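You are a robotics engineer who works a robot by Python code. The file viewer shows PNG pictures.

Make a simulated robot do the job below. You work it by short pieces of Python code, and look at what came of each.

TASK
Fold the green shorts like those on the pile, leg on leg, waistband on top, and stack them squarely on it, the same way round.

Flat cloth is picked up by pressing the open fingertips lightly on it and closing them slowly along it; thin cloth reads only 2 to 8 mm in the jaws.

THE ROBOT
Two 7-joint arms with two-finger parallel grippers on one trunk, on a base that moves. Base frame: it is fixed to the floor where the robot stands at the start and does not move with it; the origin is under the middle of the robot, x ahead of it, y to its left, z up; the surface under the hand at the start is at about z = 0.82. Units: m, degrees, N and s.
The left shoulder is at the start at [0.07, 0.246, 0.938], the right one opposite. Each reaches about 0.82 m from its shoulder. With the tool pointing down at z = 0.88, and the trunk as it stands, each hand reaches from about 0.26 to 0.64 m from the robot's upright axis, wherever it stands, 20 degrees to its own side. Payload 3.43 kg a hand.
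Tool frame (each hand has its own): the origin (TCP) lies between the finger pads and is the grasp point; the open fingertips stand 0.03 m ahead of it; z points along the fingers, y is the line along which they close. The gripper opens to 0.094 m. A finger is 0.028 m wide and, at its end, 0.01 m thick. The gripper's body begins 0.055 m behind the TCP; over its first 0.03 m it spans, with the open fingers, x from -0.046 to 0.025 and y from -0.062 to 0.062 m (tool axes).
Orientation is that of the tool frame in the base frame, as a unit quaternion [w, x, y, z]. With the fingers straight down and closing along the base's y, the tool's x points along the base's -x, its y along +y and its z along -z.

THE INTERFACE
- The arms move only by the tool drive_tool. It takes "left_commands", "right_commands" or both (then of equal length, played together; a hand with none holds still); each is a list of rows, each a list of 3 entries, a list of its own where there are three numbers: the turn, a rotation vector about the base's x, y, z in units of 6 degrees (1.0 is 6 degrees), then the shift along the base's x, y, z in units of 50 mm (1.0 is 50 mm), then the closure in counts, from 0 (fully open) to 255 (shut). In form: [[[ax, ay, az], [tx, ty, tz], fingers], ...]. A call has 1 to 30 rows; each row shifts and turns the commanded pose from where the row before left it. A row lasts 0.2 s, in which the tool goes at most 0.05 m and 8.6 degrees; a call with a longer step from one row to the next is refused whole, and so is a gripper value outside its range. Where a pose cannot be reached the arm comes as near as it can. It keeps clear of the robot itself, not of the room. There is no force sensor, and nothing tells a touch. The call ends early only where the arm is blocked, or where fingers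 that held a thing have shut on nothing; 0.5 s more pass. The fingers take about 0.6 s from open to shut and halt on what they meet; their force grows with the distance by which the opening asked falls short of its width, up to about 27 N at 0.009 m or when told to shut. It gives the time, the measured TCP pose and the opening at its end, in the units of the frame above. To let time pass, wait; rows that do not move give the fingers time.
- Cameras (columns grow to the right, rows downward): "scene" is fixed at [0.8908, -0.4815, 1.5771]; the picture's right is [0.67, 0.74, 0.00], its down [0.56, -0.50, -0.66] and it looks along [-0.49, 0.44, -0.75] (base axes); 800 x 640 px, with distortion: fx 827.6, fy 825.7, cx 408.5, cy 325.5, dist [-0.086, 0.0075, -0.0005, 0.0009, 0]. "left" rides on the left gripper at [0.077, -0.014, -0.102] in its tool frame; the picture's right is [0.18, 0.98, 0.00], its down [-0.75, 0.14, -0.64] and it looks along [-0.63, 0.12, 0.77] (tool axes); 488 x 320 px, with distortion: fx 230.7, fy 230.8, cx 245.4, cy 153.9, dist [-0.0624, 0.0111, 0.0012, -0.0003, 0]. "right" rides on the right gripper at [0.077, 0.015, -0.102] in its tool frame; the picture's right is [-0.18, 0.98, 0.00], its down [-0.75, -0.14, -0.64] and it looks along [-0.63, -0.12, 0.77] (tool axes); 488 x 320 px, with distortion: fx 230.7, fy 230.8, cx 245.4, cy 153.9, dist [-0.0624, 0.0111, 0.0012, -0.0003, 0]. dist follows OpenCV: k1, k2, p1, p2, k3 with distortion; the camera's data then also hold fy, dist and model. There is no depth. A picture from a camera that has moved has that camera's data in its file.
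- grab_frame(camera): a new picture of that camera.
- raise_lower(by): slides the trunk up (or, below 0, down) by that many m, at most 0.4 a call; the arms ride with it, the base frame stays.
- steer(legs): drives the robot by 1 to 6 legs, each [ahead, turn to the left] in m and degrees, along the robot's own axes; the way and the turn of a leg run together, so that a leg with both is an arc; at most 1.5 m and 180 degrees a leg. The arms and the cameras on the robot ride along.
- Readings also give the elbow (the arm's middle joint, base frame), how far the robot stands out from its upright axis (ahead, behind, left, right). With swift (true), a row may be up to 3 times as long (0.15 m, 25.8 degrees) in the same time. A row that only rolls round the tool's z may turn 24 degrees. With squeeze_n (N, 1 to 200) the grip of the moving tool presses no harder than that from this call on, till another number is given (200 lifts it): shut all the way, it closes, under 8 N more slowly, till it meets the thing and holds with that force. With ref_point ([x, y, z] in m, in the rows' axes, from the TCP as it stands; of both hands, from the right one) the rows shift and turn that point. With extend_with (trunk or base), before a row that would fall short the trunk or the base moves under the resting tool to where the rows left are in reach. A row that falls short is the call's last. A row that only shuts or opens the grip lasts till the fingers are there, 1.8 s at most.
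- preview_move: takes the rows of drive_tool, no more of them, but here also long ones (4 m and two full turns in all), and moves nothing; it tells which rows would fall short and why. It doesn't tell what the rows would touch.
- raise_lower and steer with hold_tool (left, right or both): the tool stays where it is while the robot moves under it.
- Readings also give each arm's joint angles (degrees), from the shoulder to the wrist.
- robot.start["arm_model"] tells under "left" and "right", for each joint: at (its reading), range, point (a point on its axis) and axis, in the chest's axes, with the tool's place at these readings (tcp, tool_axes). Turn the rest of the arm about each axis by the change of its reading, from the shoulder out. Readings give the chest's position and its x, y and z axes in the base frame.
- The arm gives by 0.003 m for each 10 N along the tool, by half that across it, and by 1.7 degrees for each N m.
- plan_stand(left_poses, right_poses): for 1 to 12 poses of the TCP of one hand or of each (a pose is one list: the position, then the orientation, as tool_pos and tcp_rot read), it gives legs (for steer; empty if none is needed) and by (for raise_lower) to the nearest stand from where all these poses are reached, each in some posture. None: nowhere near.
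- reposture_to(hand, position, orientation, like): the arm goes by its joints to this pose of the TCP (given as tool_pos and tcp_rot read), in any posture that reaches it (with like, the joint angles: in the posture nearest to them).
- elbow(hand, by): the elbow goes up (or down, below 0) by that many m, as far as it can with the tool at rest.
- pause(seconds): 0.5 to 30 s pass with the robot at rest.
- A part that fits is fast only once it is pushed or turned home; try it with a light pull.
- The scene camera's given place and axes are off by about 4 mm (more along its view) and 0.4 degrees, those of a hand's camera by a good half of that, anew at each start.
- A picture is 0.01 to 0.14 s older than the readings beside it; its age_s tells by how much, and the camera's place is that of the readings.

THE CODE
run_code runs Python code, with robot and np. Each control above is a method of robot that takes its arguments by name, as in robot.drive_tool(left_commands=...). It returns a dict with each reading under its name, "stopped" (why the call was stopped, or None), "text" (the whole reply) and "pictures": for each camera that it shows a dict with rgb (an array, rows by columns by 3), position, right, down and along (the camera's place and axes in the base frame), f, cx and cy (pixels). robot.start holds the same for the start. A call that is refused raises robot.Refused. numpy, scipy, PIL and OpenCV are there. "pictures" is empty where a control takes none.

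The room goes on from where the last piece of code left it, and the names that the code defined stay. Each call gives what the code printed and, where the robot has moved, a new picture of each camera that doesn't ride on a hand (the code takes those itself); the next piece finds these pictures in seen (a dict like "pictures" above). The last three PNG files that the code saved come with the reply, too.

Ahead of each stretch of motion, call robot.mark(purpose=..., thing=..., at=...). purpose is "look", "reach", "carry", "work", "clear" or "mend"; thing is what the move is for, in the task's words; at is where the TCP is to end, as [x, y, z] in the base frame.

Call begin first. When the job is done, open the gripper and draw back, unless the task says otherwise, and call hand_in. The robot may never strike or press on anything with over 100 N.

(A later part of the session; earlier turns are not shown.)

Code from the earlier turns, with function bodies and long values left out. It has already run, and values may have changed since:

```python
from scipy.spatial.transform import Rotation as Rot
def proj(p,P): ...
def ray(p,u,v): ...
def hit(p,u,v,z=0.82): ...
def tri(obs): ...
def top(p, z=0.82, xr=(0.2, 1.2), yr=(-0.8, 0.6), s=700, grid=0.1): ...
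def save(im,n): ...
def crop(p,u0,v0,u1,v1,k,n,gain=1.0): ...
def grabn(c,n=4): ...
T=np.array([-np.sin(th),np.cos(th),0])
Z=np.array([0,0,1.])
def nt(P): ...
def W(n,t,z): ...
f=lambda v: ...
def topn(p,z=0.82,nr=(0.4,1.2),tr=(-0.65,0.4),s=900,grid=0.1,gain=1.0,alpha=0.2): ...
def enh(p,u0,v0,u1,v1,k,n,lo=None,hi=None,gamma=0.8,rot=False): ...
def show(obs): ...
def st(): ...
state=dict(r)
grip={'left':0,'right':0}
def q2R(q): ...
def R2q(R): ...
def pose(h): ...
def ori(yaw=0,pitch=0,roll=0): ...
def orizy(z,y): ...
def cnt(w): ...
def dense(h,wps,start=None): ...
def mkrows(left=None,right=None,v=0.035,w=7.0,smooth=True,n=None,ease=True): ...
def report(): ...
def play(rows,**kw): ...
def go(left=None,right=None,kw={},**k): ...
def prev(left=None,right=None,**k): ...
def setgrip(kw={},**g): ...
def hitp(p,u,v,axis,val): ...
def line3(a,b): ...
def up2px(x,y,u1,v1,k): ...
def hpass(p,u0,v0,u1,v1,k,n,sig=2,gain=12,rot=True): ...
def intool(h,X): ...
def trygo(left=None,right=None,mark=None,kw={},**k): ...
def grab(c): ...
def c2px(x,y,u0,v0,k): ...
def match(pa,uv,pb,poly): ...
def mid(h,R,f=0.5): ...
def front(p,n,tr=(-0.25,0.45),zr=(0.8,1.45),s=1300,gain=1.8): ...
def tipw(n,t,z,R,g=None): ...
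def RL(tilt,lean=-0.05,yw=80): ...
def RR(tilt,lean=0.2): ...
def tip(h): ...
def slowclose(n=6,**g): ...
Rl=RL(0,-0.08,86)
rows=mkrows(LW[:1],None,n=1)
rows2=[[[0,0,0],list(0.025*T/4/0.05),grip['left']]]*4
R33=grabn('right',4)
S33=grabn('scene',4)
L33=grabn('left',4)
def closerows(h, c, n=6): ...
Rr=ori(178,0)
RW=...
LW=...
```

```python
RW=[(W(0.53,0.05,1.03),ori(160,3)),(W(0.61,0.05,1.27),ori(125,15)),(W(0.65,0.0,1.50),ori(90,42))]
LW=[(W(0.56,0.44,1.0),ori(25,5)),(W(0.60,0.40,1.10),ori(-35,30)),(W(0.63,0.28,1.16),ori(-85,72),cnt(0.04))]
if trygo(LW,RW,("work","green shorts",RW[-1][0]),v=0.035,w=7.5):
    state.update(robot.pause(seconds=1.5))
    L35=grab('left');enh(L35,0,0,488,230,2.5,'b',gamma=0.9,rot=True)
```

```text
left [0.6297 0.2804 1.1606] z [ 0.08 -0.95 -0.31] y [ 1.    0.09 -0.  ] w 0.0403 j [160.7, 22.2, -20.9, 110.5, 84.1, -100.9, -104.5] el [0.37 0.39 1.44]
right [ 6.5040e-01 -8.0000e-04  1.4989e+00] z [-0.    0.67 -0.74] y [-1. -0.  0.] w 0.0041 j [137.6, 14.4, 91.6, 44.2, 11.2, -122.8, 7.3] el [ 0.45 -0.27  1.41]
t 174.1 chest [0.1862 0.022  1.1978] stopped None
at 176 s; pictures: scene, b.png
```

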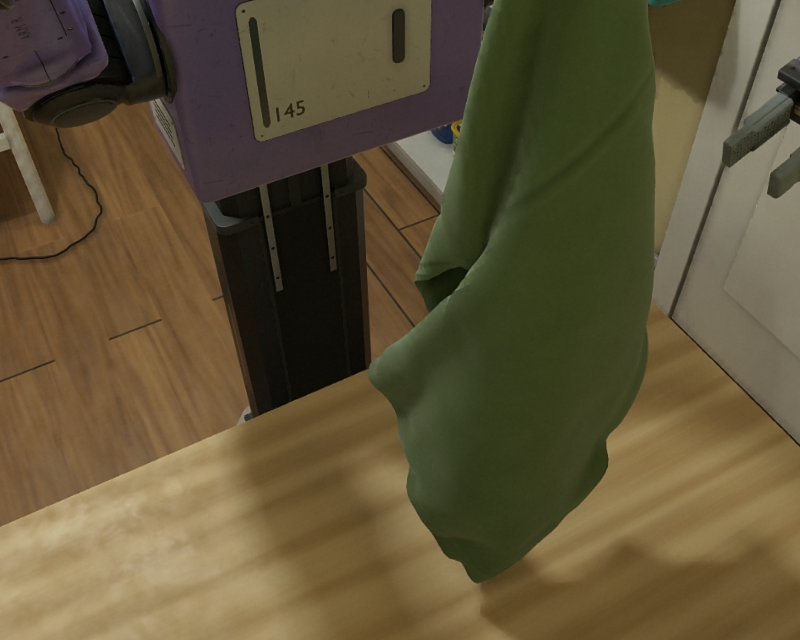

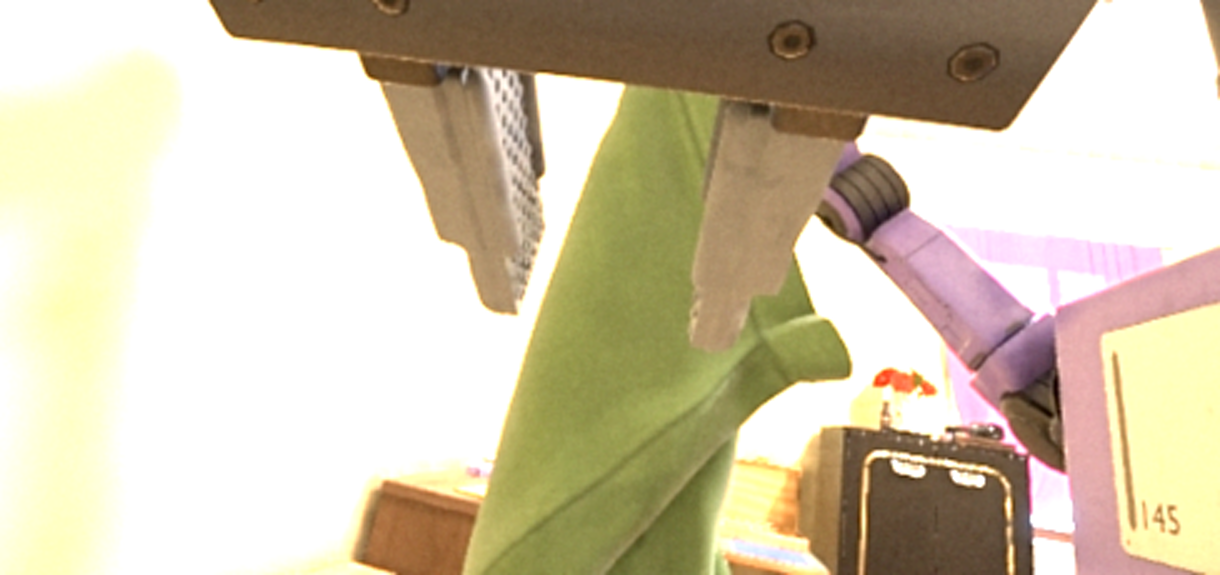

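```python
L35=grabn('left',4)
print([nt(hitp(L35,*up2px(850,378,488,230,2.5),T,t)) for t in (0.0,0.04,0.08)])
RW=[(W(0.66,-0.04,1.51),ori(12,45))]
if trygo(None,RW,("work","green shorts",RW[-1][0]),v=0.03,w=5):
    state.update(robot.pause(seconds=2.0))
    L36=grab('left');enh(L36,0,0,488,230,2.5,'b',gamma=0.9,rot=True)
```

```text
[array([0.5115, 0.    , 1.1685]), array([0.5207, 0.04  , 1.1634]), array([0.53  , 0.08  , 1.1584])]
left [0.6298 0.2798 1.1604] z [ 0.08 -0.95 -0.31] y [ 1.    0.09 -0.  ] w 0.0403 j [160.6, 22.3, -20.9, 110.5, 84.1, -100.8, -104.7] el [0.37 0.39 1.44]
right [ 0.6598 -0.0412  1.5101] z [ 0.69  0.15 -0.7 ] y [-0.21  0.98  0.  ] w 0.004 j [159.0, 20.0, 73.8, 70.5, -28.6, -102.1, 70.4] el [ 0.36 -0.3   1.46]
t 183.7 chest [0.1862 0.0216 1.1984] stopped None
at 186 s; pictures: scene, b.png
```

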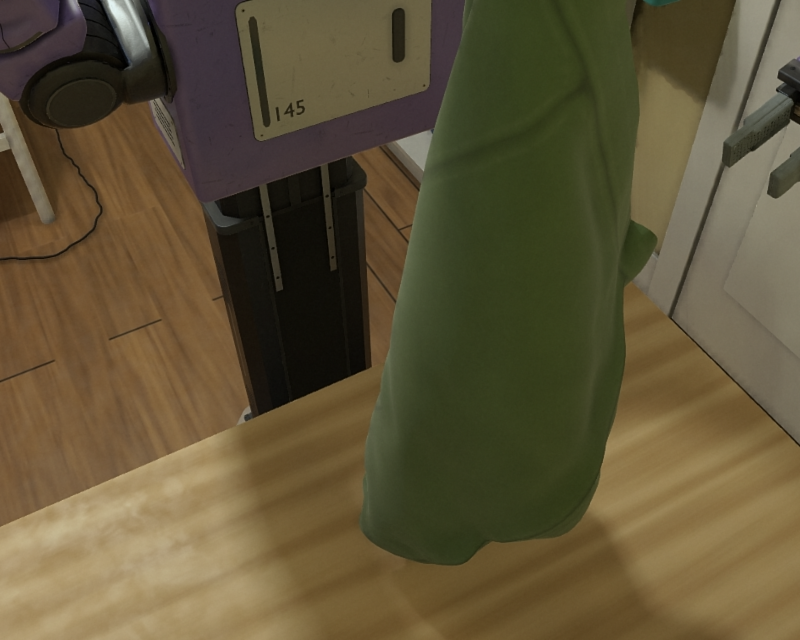

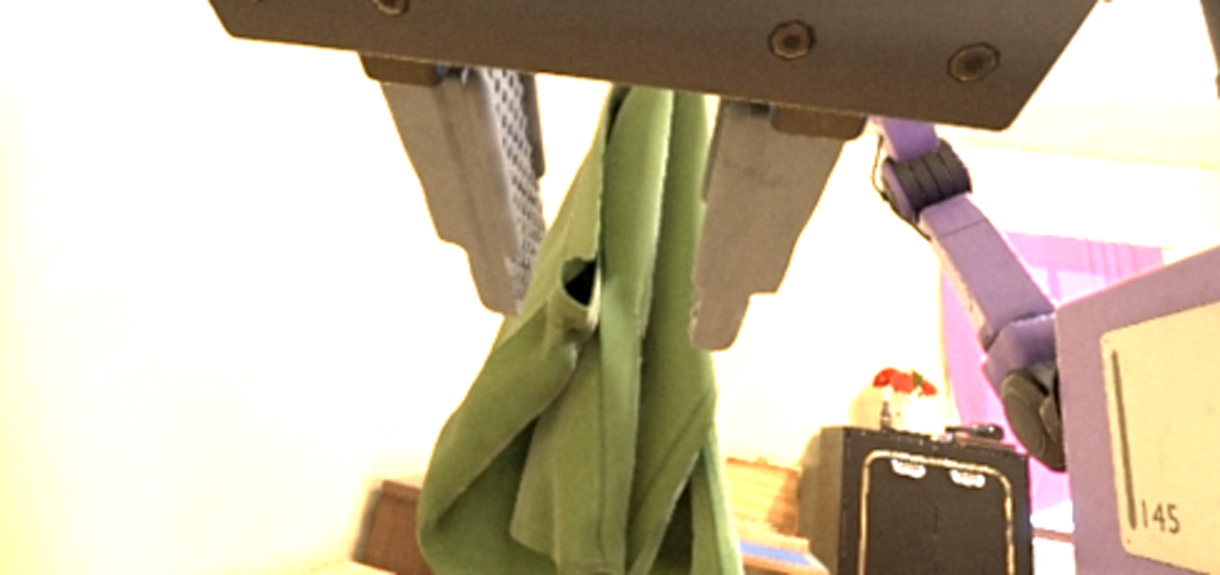

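```python
L36=grabn('left',10);S36=grabn('scene',6)
enh(L36,230,70,290,150,12,'a',gamma=0.9,rot=True);enh(S36,600,200,680,300,9,'b',gamma=0.9);enh(L35,135,60,215,130,12,'c',gamma=0.9,rot=True)
```

```text
at 189 s; pictures: a.png, b.png, c.png
```

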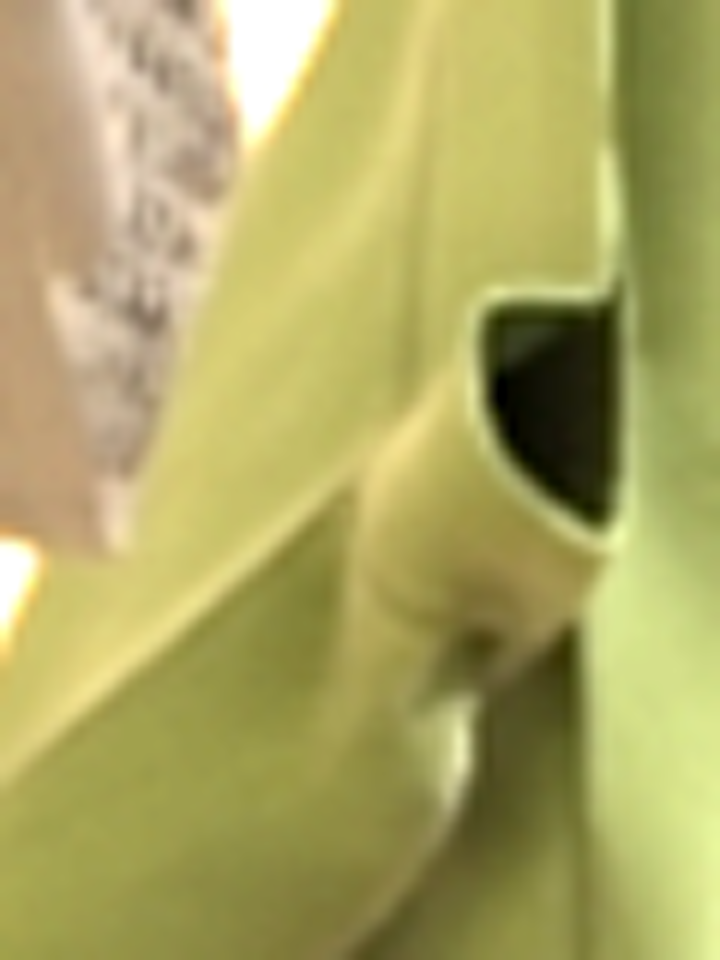

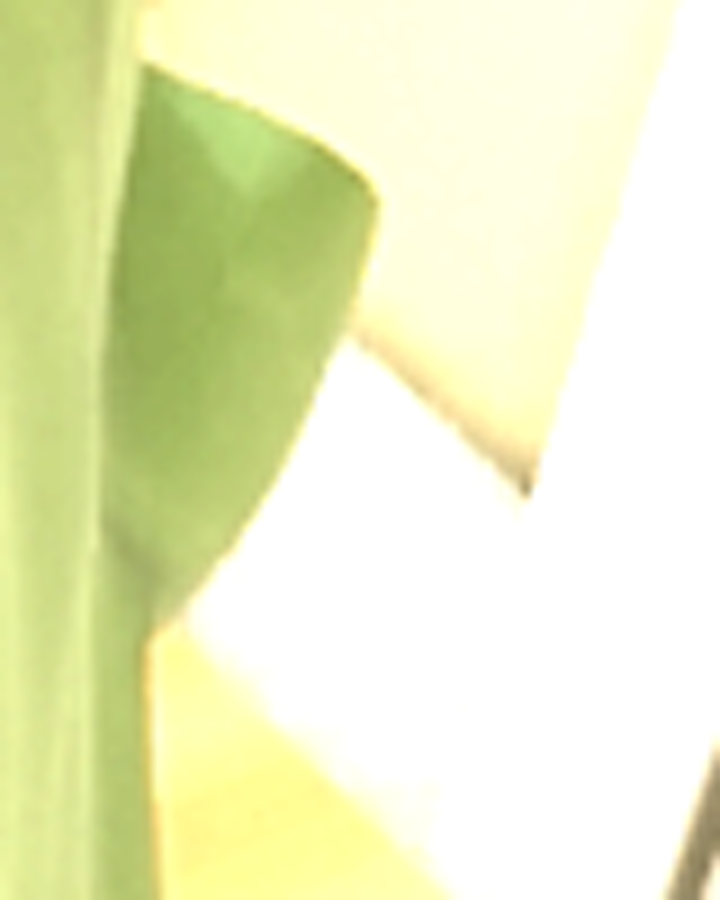

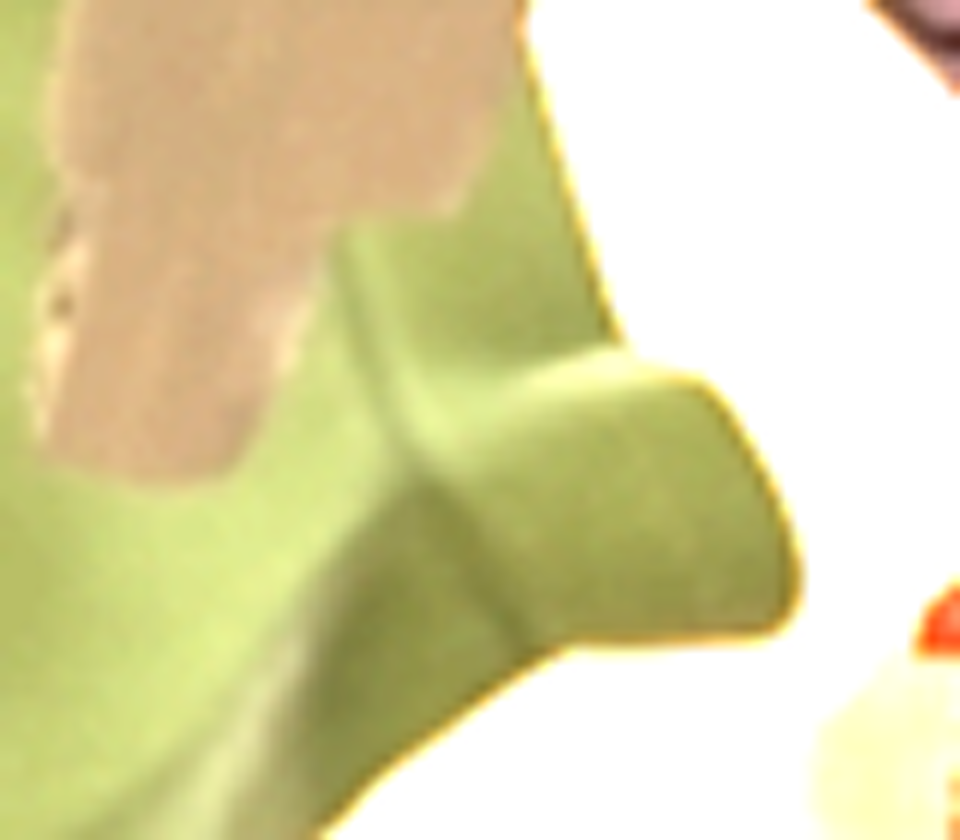

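```python
Xo=show([(L36,*up2px(478,305,290,150,12)),(S36,*c2px(375,200,600,200,9))]);print(intool('left',Xo))
Xk=show([(L36,*up2px(560,293,290,150,12)),(S36,*c2px(145,65,600,200,9))]);print(intool('left',Xk))
poly=[c2px(*q,600,200,9) for q in [(378,205),(350,330),(290,460),(220,570),(150,640)]]
for q in [(475,380),(500,460),(550,510),(605,548)]:
    c,X,u=match(L36,up2px(*q,290,150,12),S36,poly);print(q,nt(X),intool('left',X),round(c,1))
for q in [(610,295),(605,548),(478,305)]: print(q,intool('left',hitp(L36,*up2px(*q,290,150,12),T,Xo@T)),nt(hitp(L36,*up2px(*q,290,150,12),T,Xo@T)))
X=show([(L36,*up2px(362,465,290,150,12)),(S36,*c2px(100,530,600,200,9))]);print(intool('left',X))
X=show([(L36,*up2px(362,560,290,150,12)),(S36,*c2px(160,590,600,200,9))]);print(intool('left',X))
```

```text
[0.6748 0.0816 1.198 ] [array([ 1.7, -0.9]), array([-1.6, -3.7])]
[-0.0976  0.0268  0.1805]
[0.6656 0.066  1.2071] [array([-0.3,  0.2]), array([0.2, 0.7])]
[-0.1107  0.0161  0.1918]
(475, 380) [0.6703 0.0892 1.1884] [-0.086  0.023  0.176] 0.6
(500, 460) [0.6633 0.098  1.1782] [-0.0734  0.0169  0.1701] 0.1
(550, 510) [0.6565 0.1047 1.1716] [-0.0649  0.0108  0.1652] 1.0
(605, 548) [0.6504 0.1103 1.1665] [-0.0581  0.0052  0.1609] 2.3
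(610, 295) [-0.102   0.009   0.1774] [0.657  0.0816 1.2032]
(605, 548) [-0.0733  0.0046  0.1862] [0.6524 0.0816 1.1733]
(478, 305) [-0.0992  0.0246  0.1798] [0.6726 0.0816 1.1997]
[0.6898 0.0481 1.1857] [array([-0.8,  0.3]), array([1.1, 1.8])]
[-0.0965  0.0388  0.2174]
[0.6853 0.0601 1.171 ] [array([-0.2,  0.1]), array([0.3, 0.4])]
[-0.0788  0.0354  0.2101]
at 189 s; pictures: none, as the robot has not moved
```

```python
Rb=ori(-68,74);xb,e1,zb=Rb.as_matrix().T;e2=-xb
Rl=Rb*Rot.from_rotvec([0,0,np.radians(-92)])
C=Xo-0.001*e1-0.014*e2
LW=[(C-0.075*zb,Rl,cnt(0.066))]
if trygo(LW,None,("reach","side seam at the waistband of the green shorts",C),v=0.03,w=8):
    state.update(robot.pause(seconds=0.5))
    L37=grabn('left',8);S37=grabn('scene',4)
    im=enh(L37,120,0,380,220,4,None,gamma=0.9,rot=True);save(im,'a');enh(S37,560,120,800,340,4,'b',gamma=0.9)
```

```text
left [0.6454 0.1512 1.2049] z [ 0.36 -0.89 -0.27] y [-0.13  0.24 -0.96] w 0.0663 j [169.4, -7.9, -12.7, 127.8, 121.5, -93.9, -14.5] el [0.34 0.24 1.48]
right [ 0.6599 -0.0405  1.51  ] z [ 0.69  0.15 -0.7 ] y [-0.21  0.98  0.  ] w 0.004 j [159.0, 19.9, 73.8, 70.3, -28.5, -102.2, 70.3] el [ 0.36 -0.3   1.46]
t 192.8 chest [0.1862 0.0219 1.1981] stopped None
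at 194 s; pictures: scene, a.png, b.png
```

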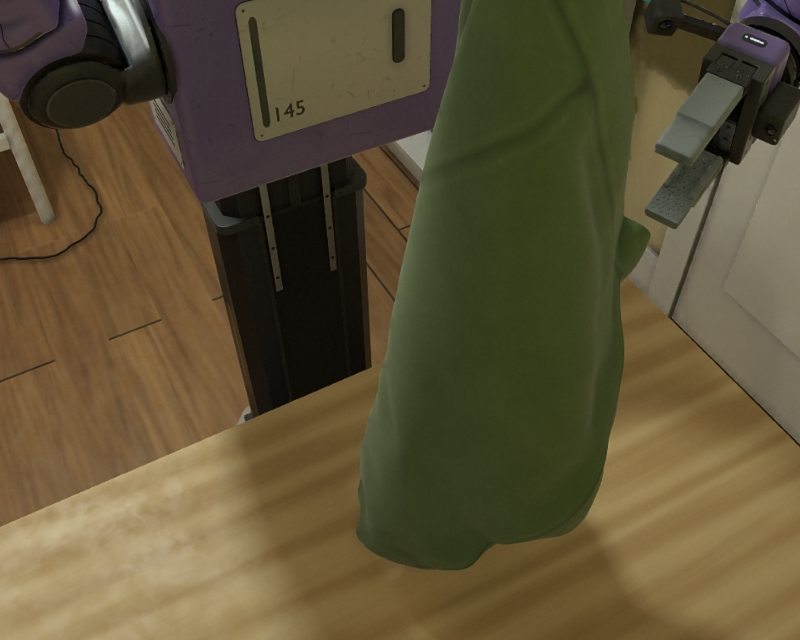

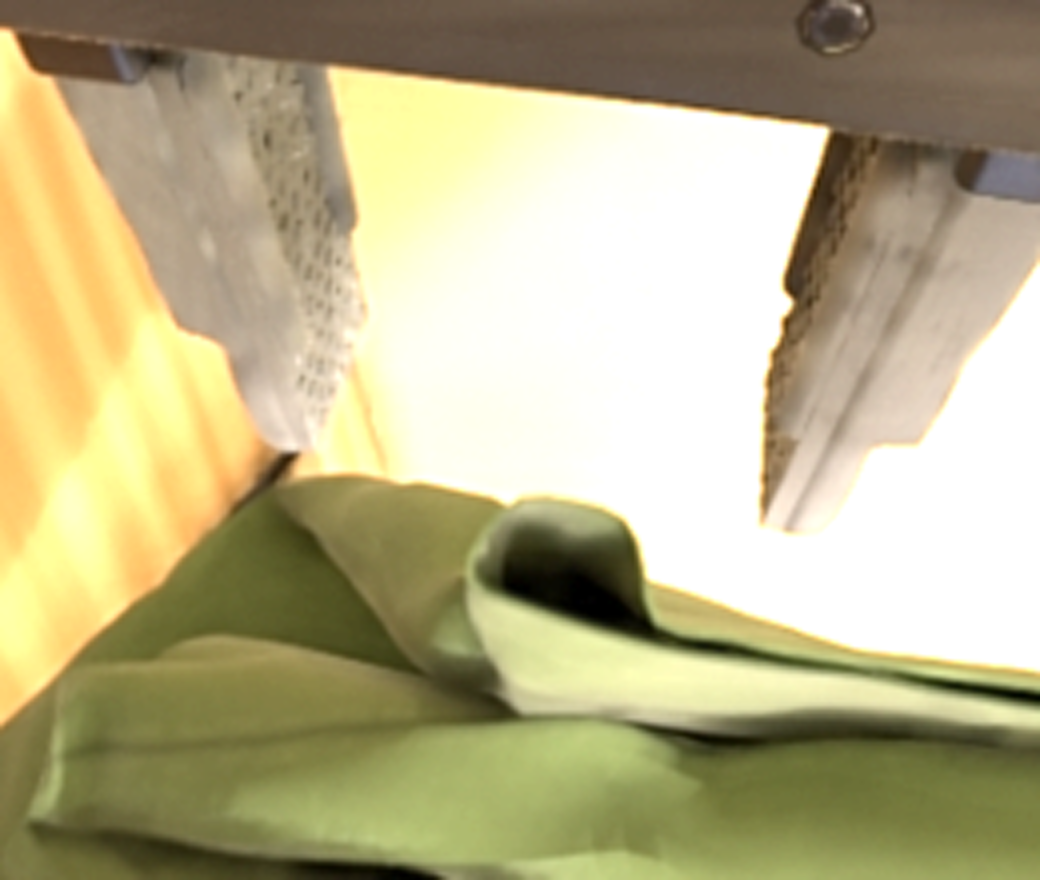

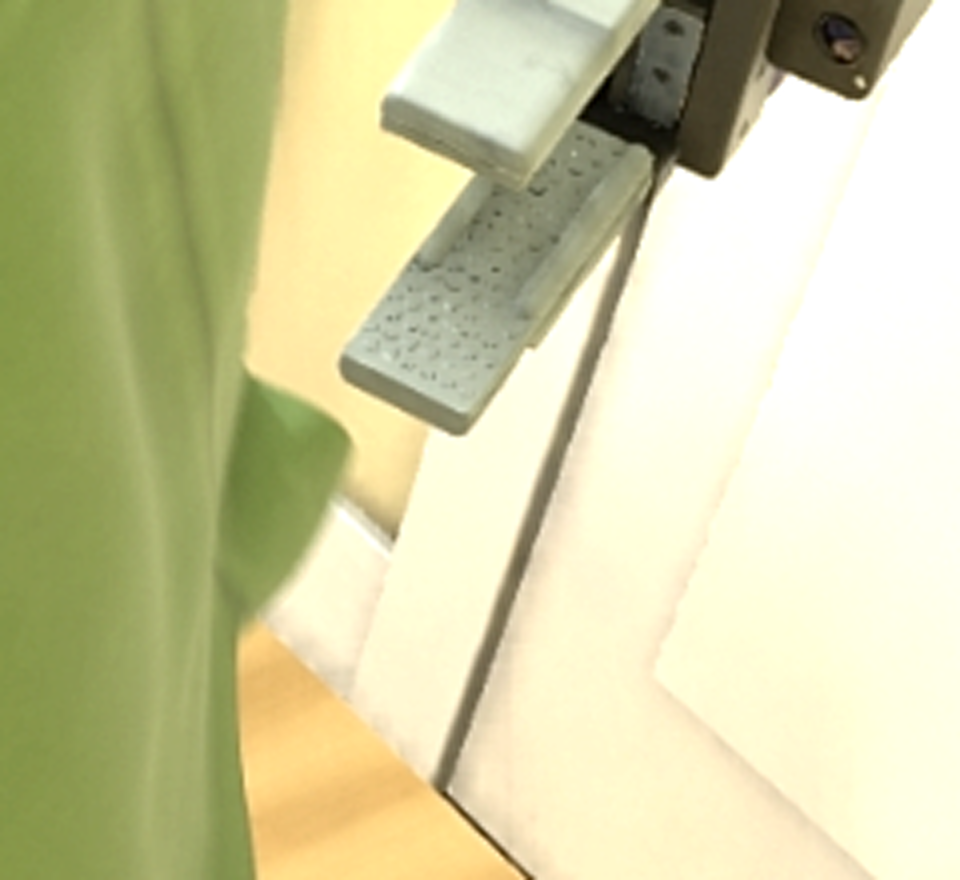

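```python
L37=grabn('left',6);S37=grabn('scene',4)
enh(L37,200,40,280,110,12,'a',gamma=0.9,rot=True);enh(S37,600,200,680,300,9,'b',gamma=0.9)
```

```text
at 195 s; pictures: a.png, b.png
```

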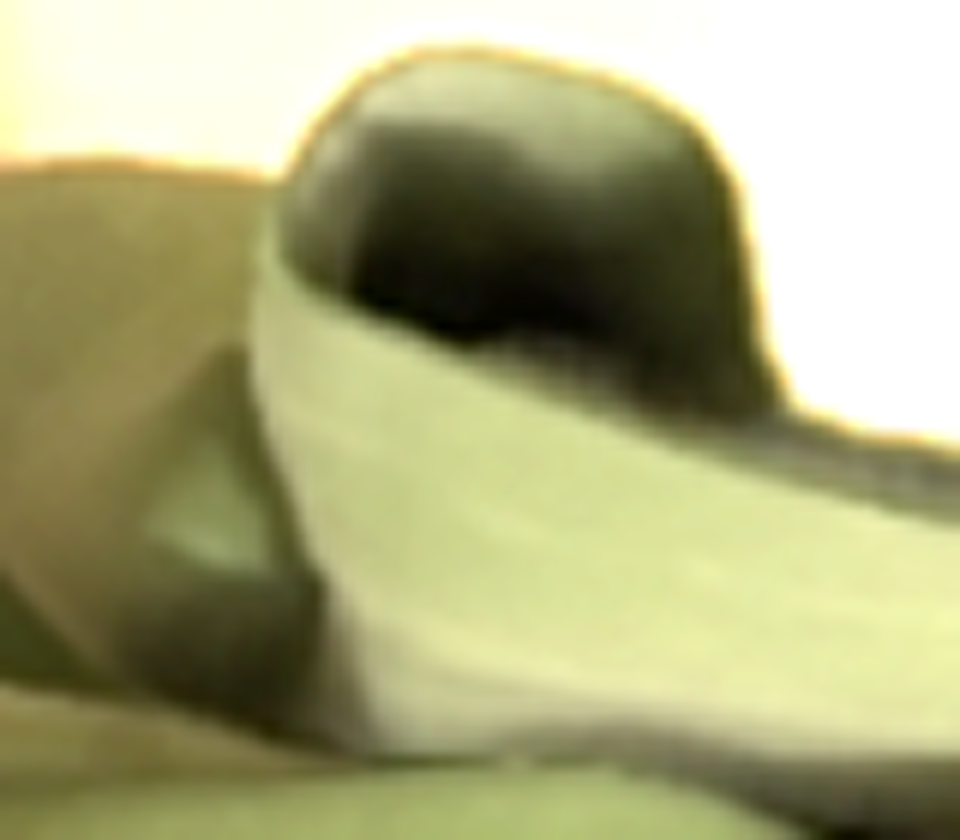

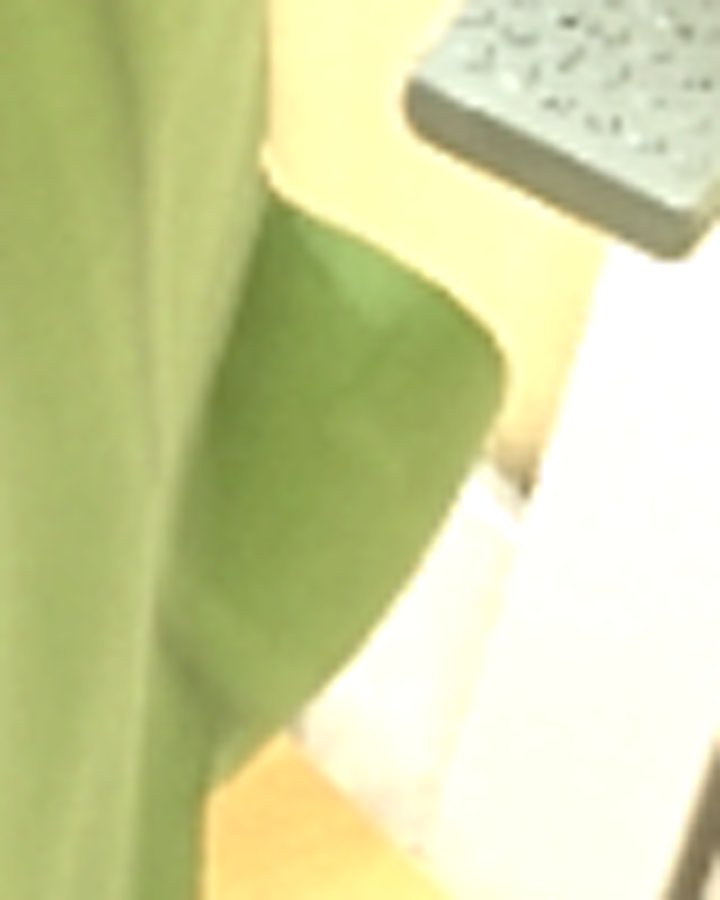

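```python
def gmask(p):
    im=p['rgb'].astype(float);return (im[...,1]>im[...,0]*1.08)&(im[...,1]>im[...,2]*1.25)
def track():
    p=grab('scene');m=gmask(p)[225:290,600:700];ys,xs=np.nonzero(m);k=xs.max();return 600+k,225+ys[xs>=k-1].mean().round(1)
for i in range(8):
    state.update(robot.pause(seconds=0.7));print(state['time_s'],track())
```

```text
195.4 (np.int64(647), np.float64(233.1))
196.3 (np.int64(644), np.float64(227.9))
197.0 (np.int64(645), np.float64(233.3))
197.8 (np.int64(652), np.float64(236.9))
198.5 (np.int64(647), np.float64(233.7))
199.4 (np.int64(644), np.float64(229.4))
200.1 (np.int64(646), np.float64(231.6))
200.8 (np.int64(651), np.float64(236.3))
at 201 s; pictures: scene
```

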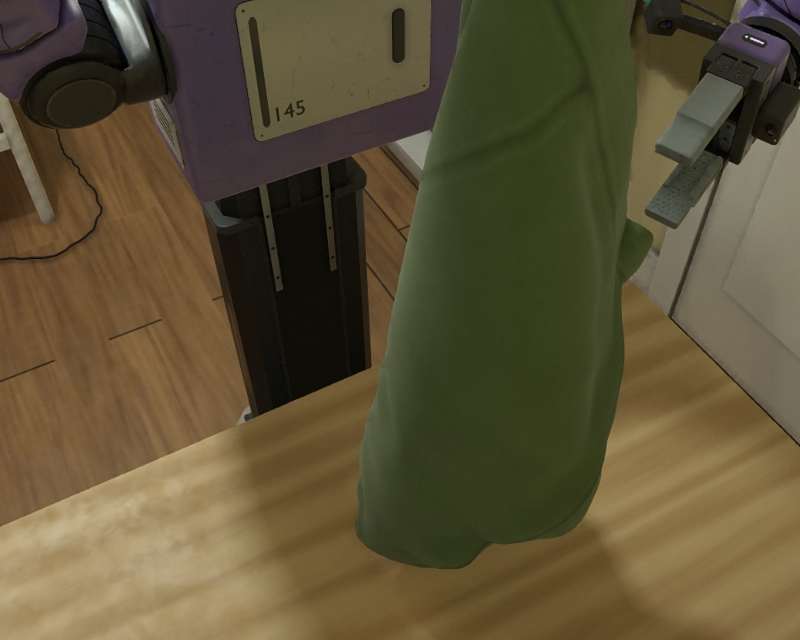

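```python
state.update(robot.pause(seconds=4))
L38=grab('left');S38=grab('scene');print(track())
enh(L38,200,40,280,110,12,'a',gamma=0.9,rot=True);enh(S38,600,200,680,300,9,'b',gamma=0.9)
```

```text
(np.int64(648), np.float64(232.6))
at 205 s; pictures: scene, a.png, b.png
```

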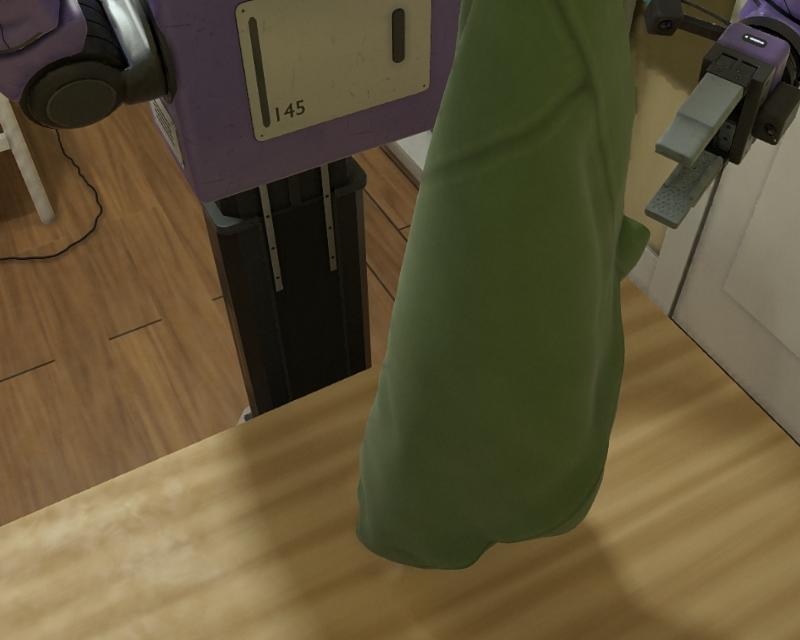

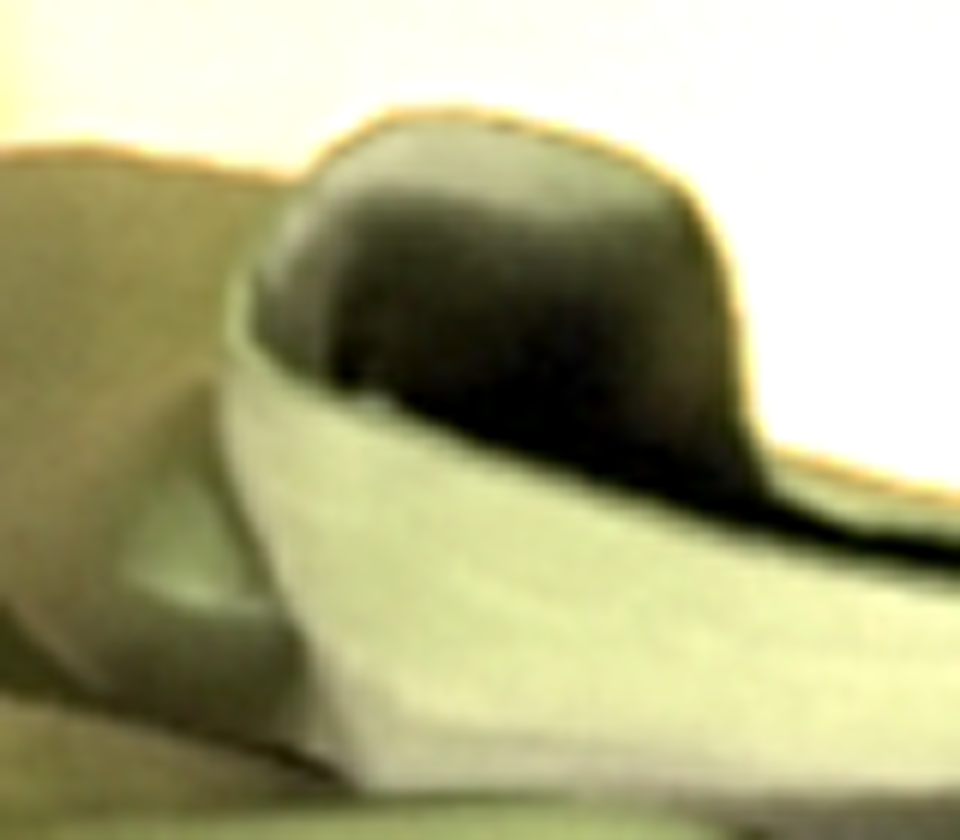

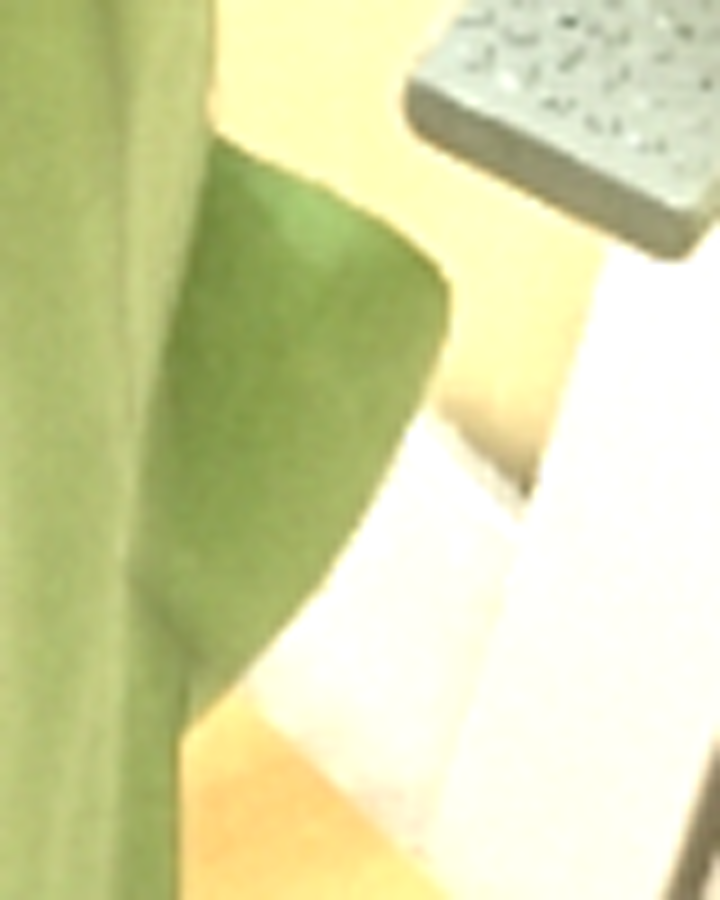

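```python
# local check of the scene camera on the lower left fingertip's inner corners
p,R=pose('left')
for x in (0.014,-0.014): print((proj(S38,p+R.apply([x,0.033,0.03]))-[600,200]+.5)*9-.5)
Xo=show([(L38,*up2px(690,185,280,110,12)),(S38,*c2px(440,280,600,200,9))]);print('O',intool('left',Xo))
Xk=show([(L38,*up2px(765,470,280,110,12)),(S38,*c2px(215,130,600,200,9))]);print('K',intool('left',Xk))
for dz in (-0.01,0,0.01):
    print([intool('left',hitp(L38,*up2px(*q,280,110,12),zb,Xo@zb+dz)) for q in [(690,185),(765,480),(420,112),(235,310),(500,450)]])
```

```text
[426.93222045  41.36766623]
[720.998787   186.67396988]
[0.689  0.0776 1.1993] [array([ 0. , -0.2]), array([0.3, 0. ])]
O [-0.0126 -0.0177  0.0828]
[0.6732 0.0667 1.2067] [array([ 0. , -0.2]), array([0.2, 0. ])]
K [ 0.0063 -0.0254  0.0848]
[array([-0.008 , -0.0175,  0.0728]), array([ 0.0114, -0.0247,  0.0729]), array([-0.01  ,  0.0016,  0.0727]), array([0.0065, 0.011 , 0.0727]), array([ 0.0125, -0.0078,  0.0728])]
[array([-0.0128, -0.0177,  0.0828]), array([ 0.0076, -0.0253,  0.0829]), array([-0.0149,  0.0024,  0.0827]), array([0.0025, 0.0124, 0.0827]), array([ 0.0088, -0.0074,  0.0828])]
[array([-0.0177, -0.018 ,  0.0928]), array([ 0.0039, -0.026 ,  0.0929]), array([-0.0199,  0.0033,  0.0926]), array([-0.0016,  0.0138,  0.0927]), array([ 0.0051, -0.0071,  0.0928])]
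at 205 s; pictures: none, as the robot has not moved
```

```python
p,R=pose('left')
C=p+R.apply([-0.0115,-0.006,0.085])
LW=[(p+R.apply([-0.0115,-0.006,0.03]),Rl,cnt(0.056)),(C,Rl,cnt(0.056))]
if trygo(LW,None,("reach","side seam at the waistband of the green shorts",C),v=0.018):
    L39=grab('left');S39=grab('scene')
    enh(L39,150,30,350,210,5,'a',gamma=0.9,rot=True);enh(S39,580,140,720,300,6,'b',gamma=0.9)
```

```text
left [0.6872 0.0781 1.188 ] z [ 0.36 -0.89 -0.28] y [-0.14  0.24 -0.96] w 0.0563 j [163.1, -9.1, -0.5, 120.1, 125.2, -80.6, -19.0] el [0.37 0.22 1.46]
right [ 0.66   -0.0409  1.51  ] z [ 0.69  0.15 -0.7 ] y [-0.21  0.98 -0.  ] w 0.004 j [159.0, 19.9, 73.8, 70.4, -28.5, -102.1, 70.3] el [ 0.36 -0.3   1.46]
t 206.5 chest [0.1863 0.0216 1.1984] stopped None
at 207 s; pictures: scene, a.png, b.png
```

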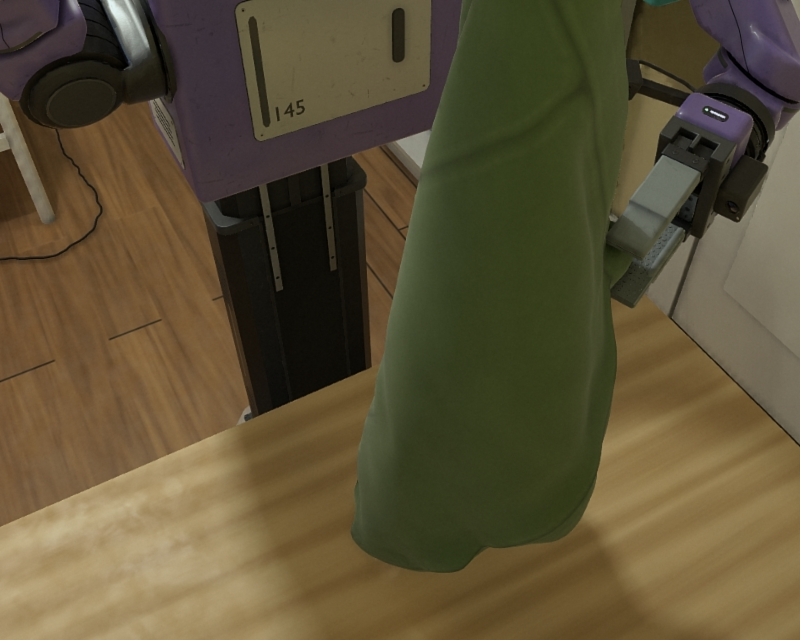

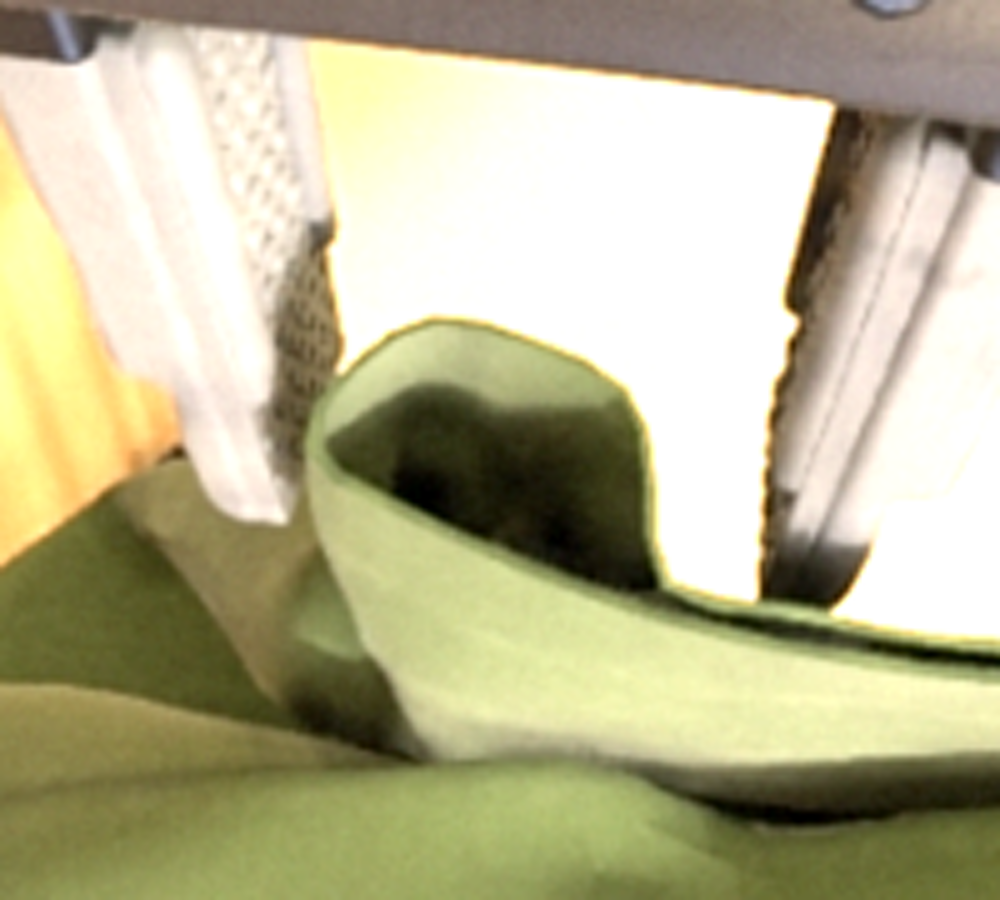

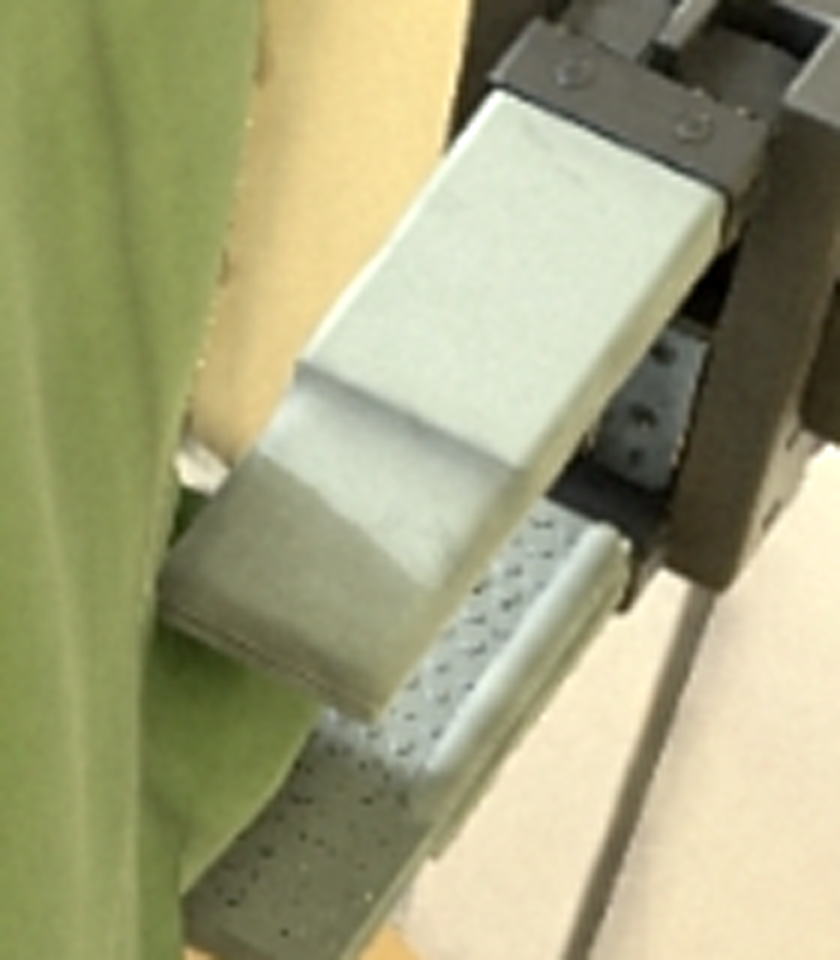

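```python
p,R=pose('left')
for dz in (0,0.01):
    print([intool('left',hitp(L39,*up2px(*q,350,210,5),zb,p@zb+dz)) for q in [(625,390),(665,590),(440,322),(312,440)]])
piv=p+R.apply([0.014,0,0.03])
R2_=Rot.from_rotvec(Z*np.radians(24))*R
C=piv+R.apply([-0.006,-0.003,-0.006])-R2_.apply([0.014,0,0.03])
if trygo([(C,R2_,cnt(0.056))],None,("reach","side seam at the waistband of the green shorts",C),v=0.012,w=5):
    state.update(robot.pause(seconds=0.6))
    L40=grab('left');S40=grab('scene')
    enh(L40,150,30,350,210,5,'a',gamma=0.9,rot=True);enh(S40,580,140,720,300,6,'b',gamma=0.9)
```

```text
[array([ 0.0061, -0.0119, -0.    ]), array([ 0.0282, -0.0185, -0.0001]), array([0.0007, 0.0098, 0.    ]), array([ 0.0183,  0.0194, -0.    ])]
[array([-0.0009, -0.0117,  0.01  ]), array([ 0.0235, -0.019 ,  0.0099]), array([-0.0068,  0.012 ,  0.01  ]), array([0.0126, 0.0226, 0.01  ])]
left [0.6774 0.0835 1.1917] z [ 0.69 -0.67 -0.28] y [-0.22  0.17 -0.96] w 0.0563 j [169.6, 17.4, 17.1, 134.5, 145.7, -35.4, -68.3] el [0.33 0.35 1.47]
right [ 0.66   -0.0401  1.5099] z [ 0.69  0.15 -0.7 ] y [-0.21  0.98 -0.  ] w 0.004 j [159.0, 19.9, 73.8, 70.3, -28.4, -102.2, 70.3] el [ 0.36 -0.3   1.46]
t 209.1 chest [0.1863 0.0222 1.1979] stopped None
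at 210 s; pictures: scene, a.png, b.png
```

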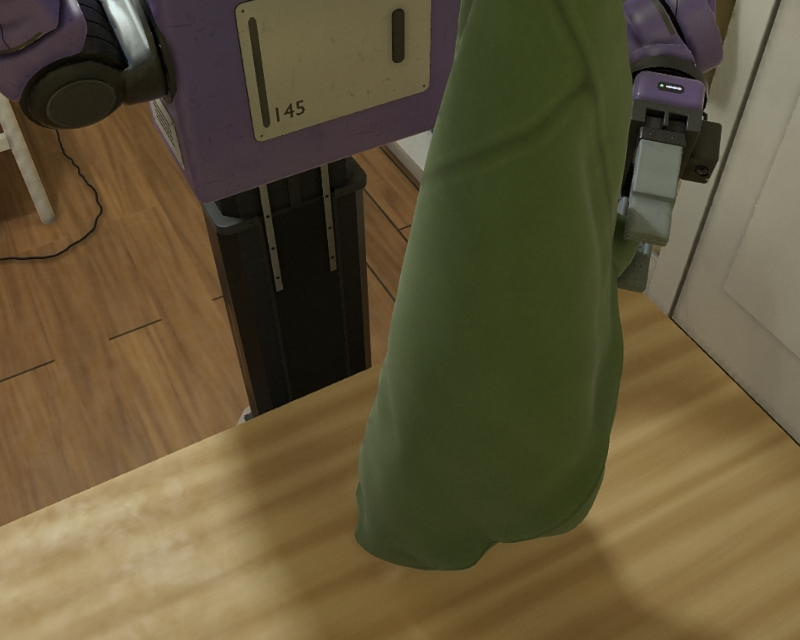

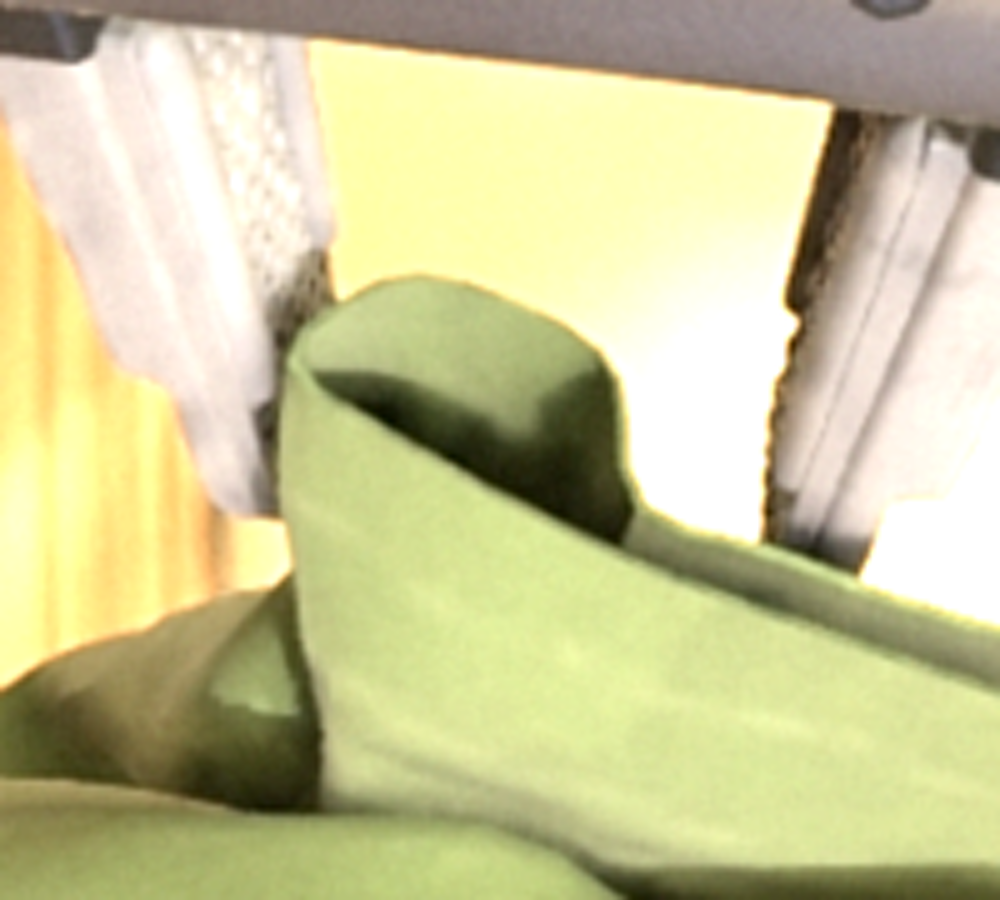

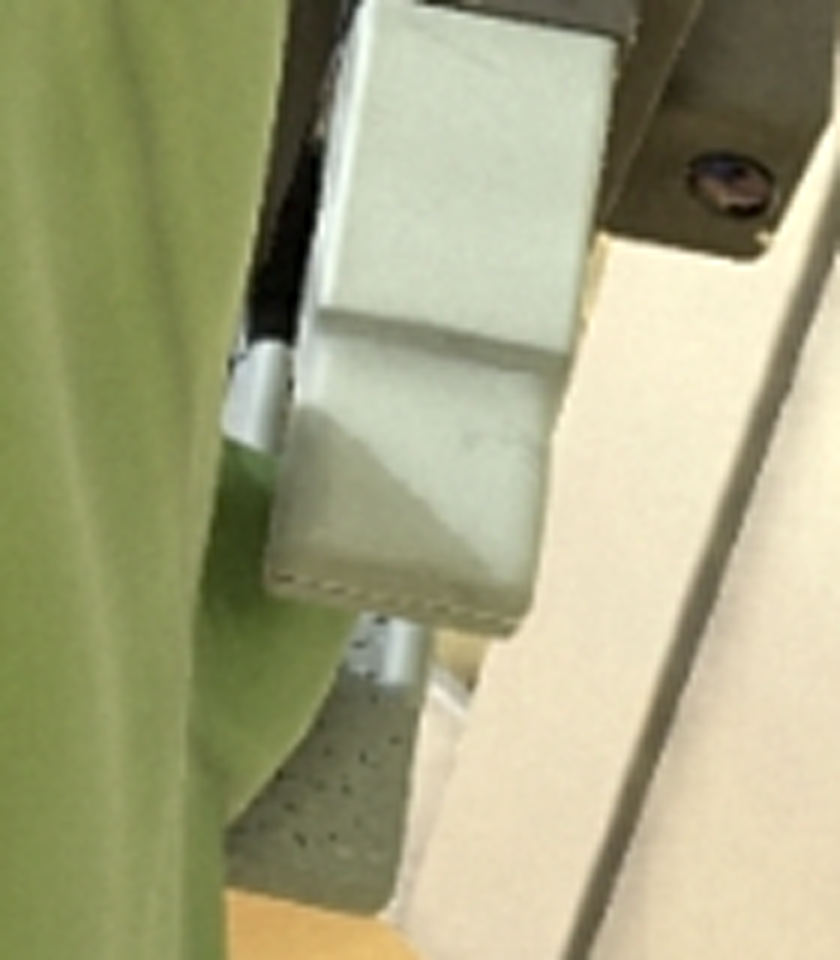

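```python
p,R=pose('left')
d1=R.apply([0.007,0,0.002]);d2=R.apply([0.001,-0.008,0])
rows=[[[0,0,0],list(d1/2/0.05),grip['left']]]*2+[[[0,0,0],list(d2/4/0.05),float(g)] for g in (135,175,215,255)]+[[[0,0,0],[0,0,0],255.]]
robot.mark(purpose="work",thing="side seam at the waistband of the green shorts",at=list(p+d1+d2))
play({'left':rows})
L41=grab('left');S41=grab('scene')
enh(L41,150,30,350,210,5,'a',gamma=0.9,rot=True);enh(S41,580,140,720,300,6,'b',gamma=0.9)
```

```text
left [0.676  0.0744 1.1997] z [ 0.69 -0.66 -0.28] y [-0.23  0.17 -0.96] w 0.007 j [169.6, 19.2, 19.7, 134.2, 148.6, -32.2, -72.7] el [0.33 0.35 1.46]
right [ 0.6599 -0.0408  1.51  ] z [ 0.69  0.15 -0.7 ] y [-0.21  0.98 -0.  ] w 0.004 j [159.0, 19.9, 73.8, 70.3, -28.4, -102.2, 70.3] el [ 0.36 -0.3   1.46]
t 211.7 chest [0.1863 0.0217 1.198 ] stopped None
at 212 s; pictures: scene, a.png, b.png
```

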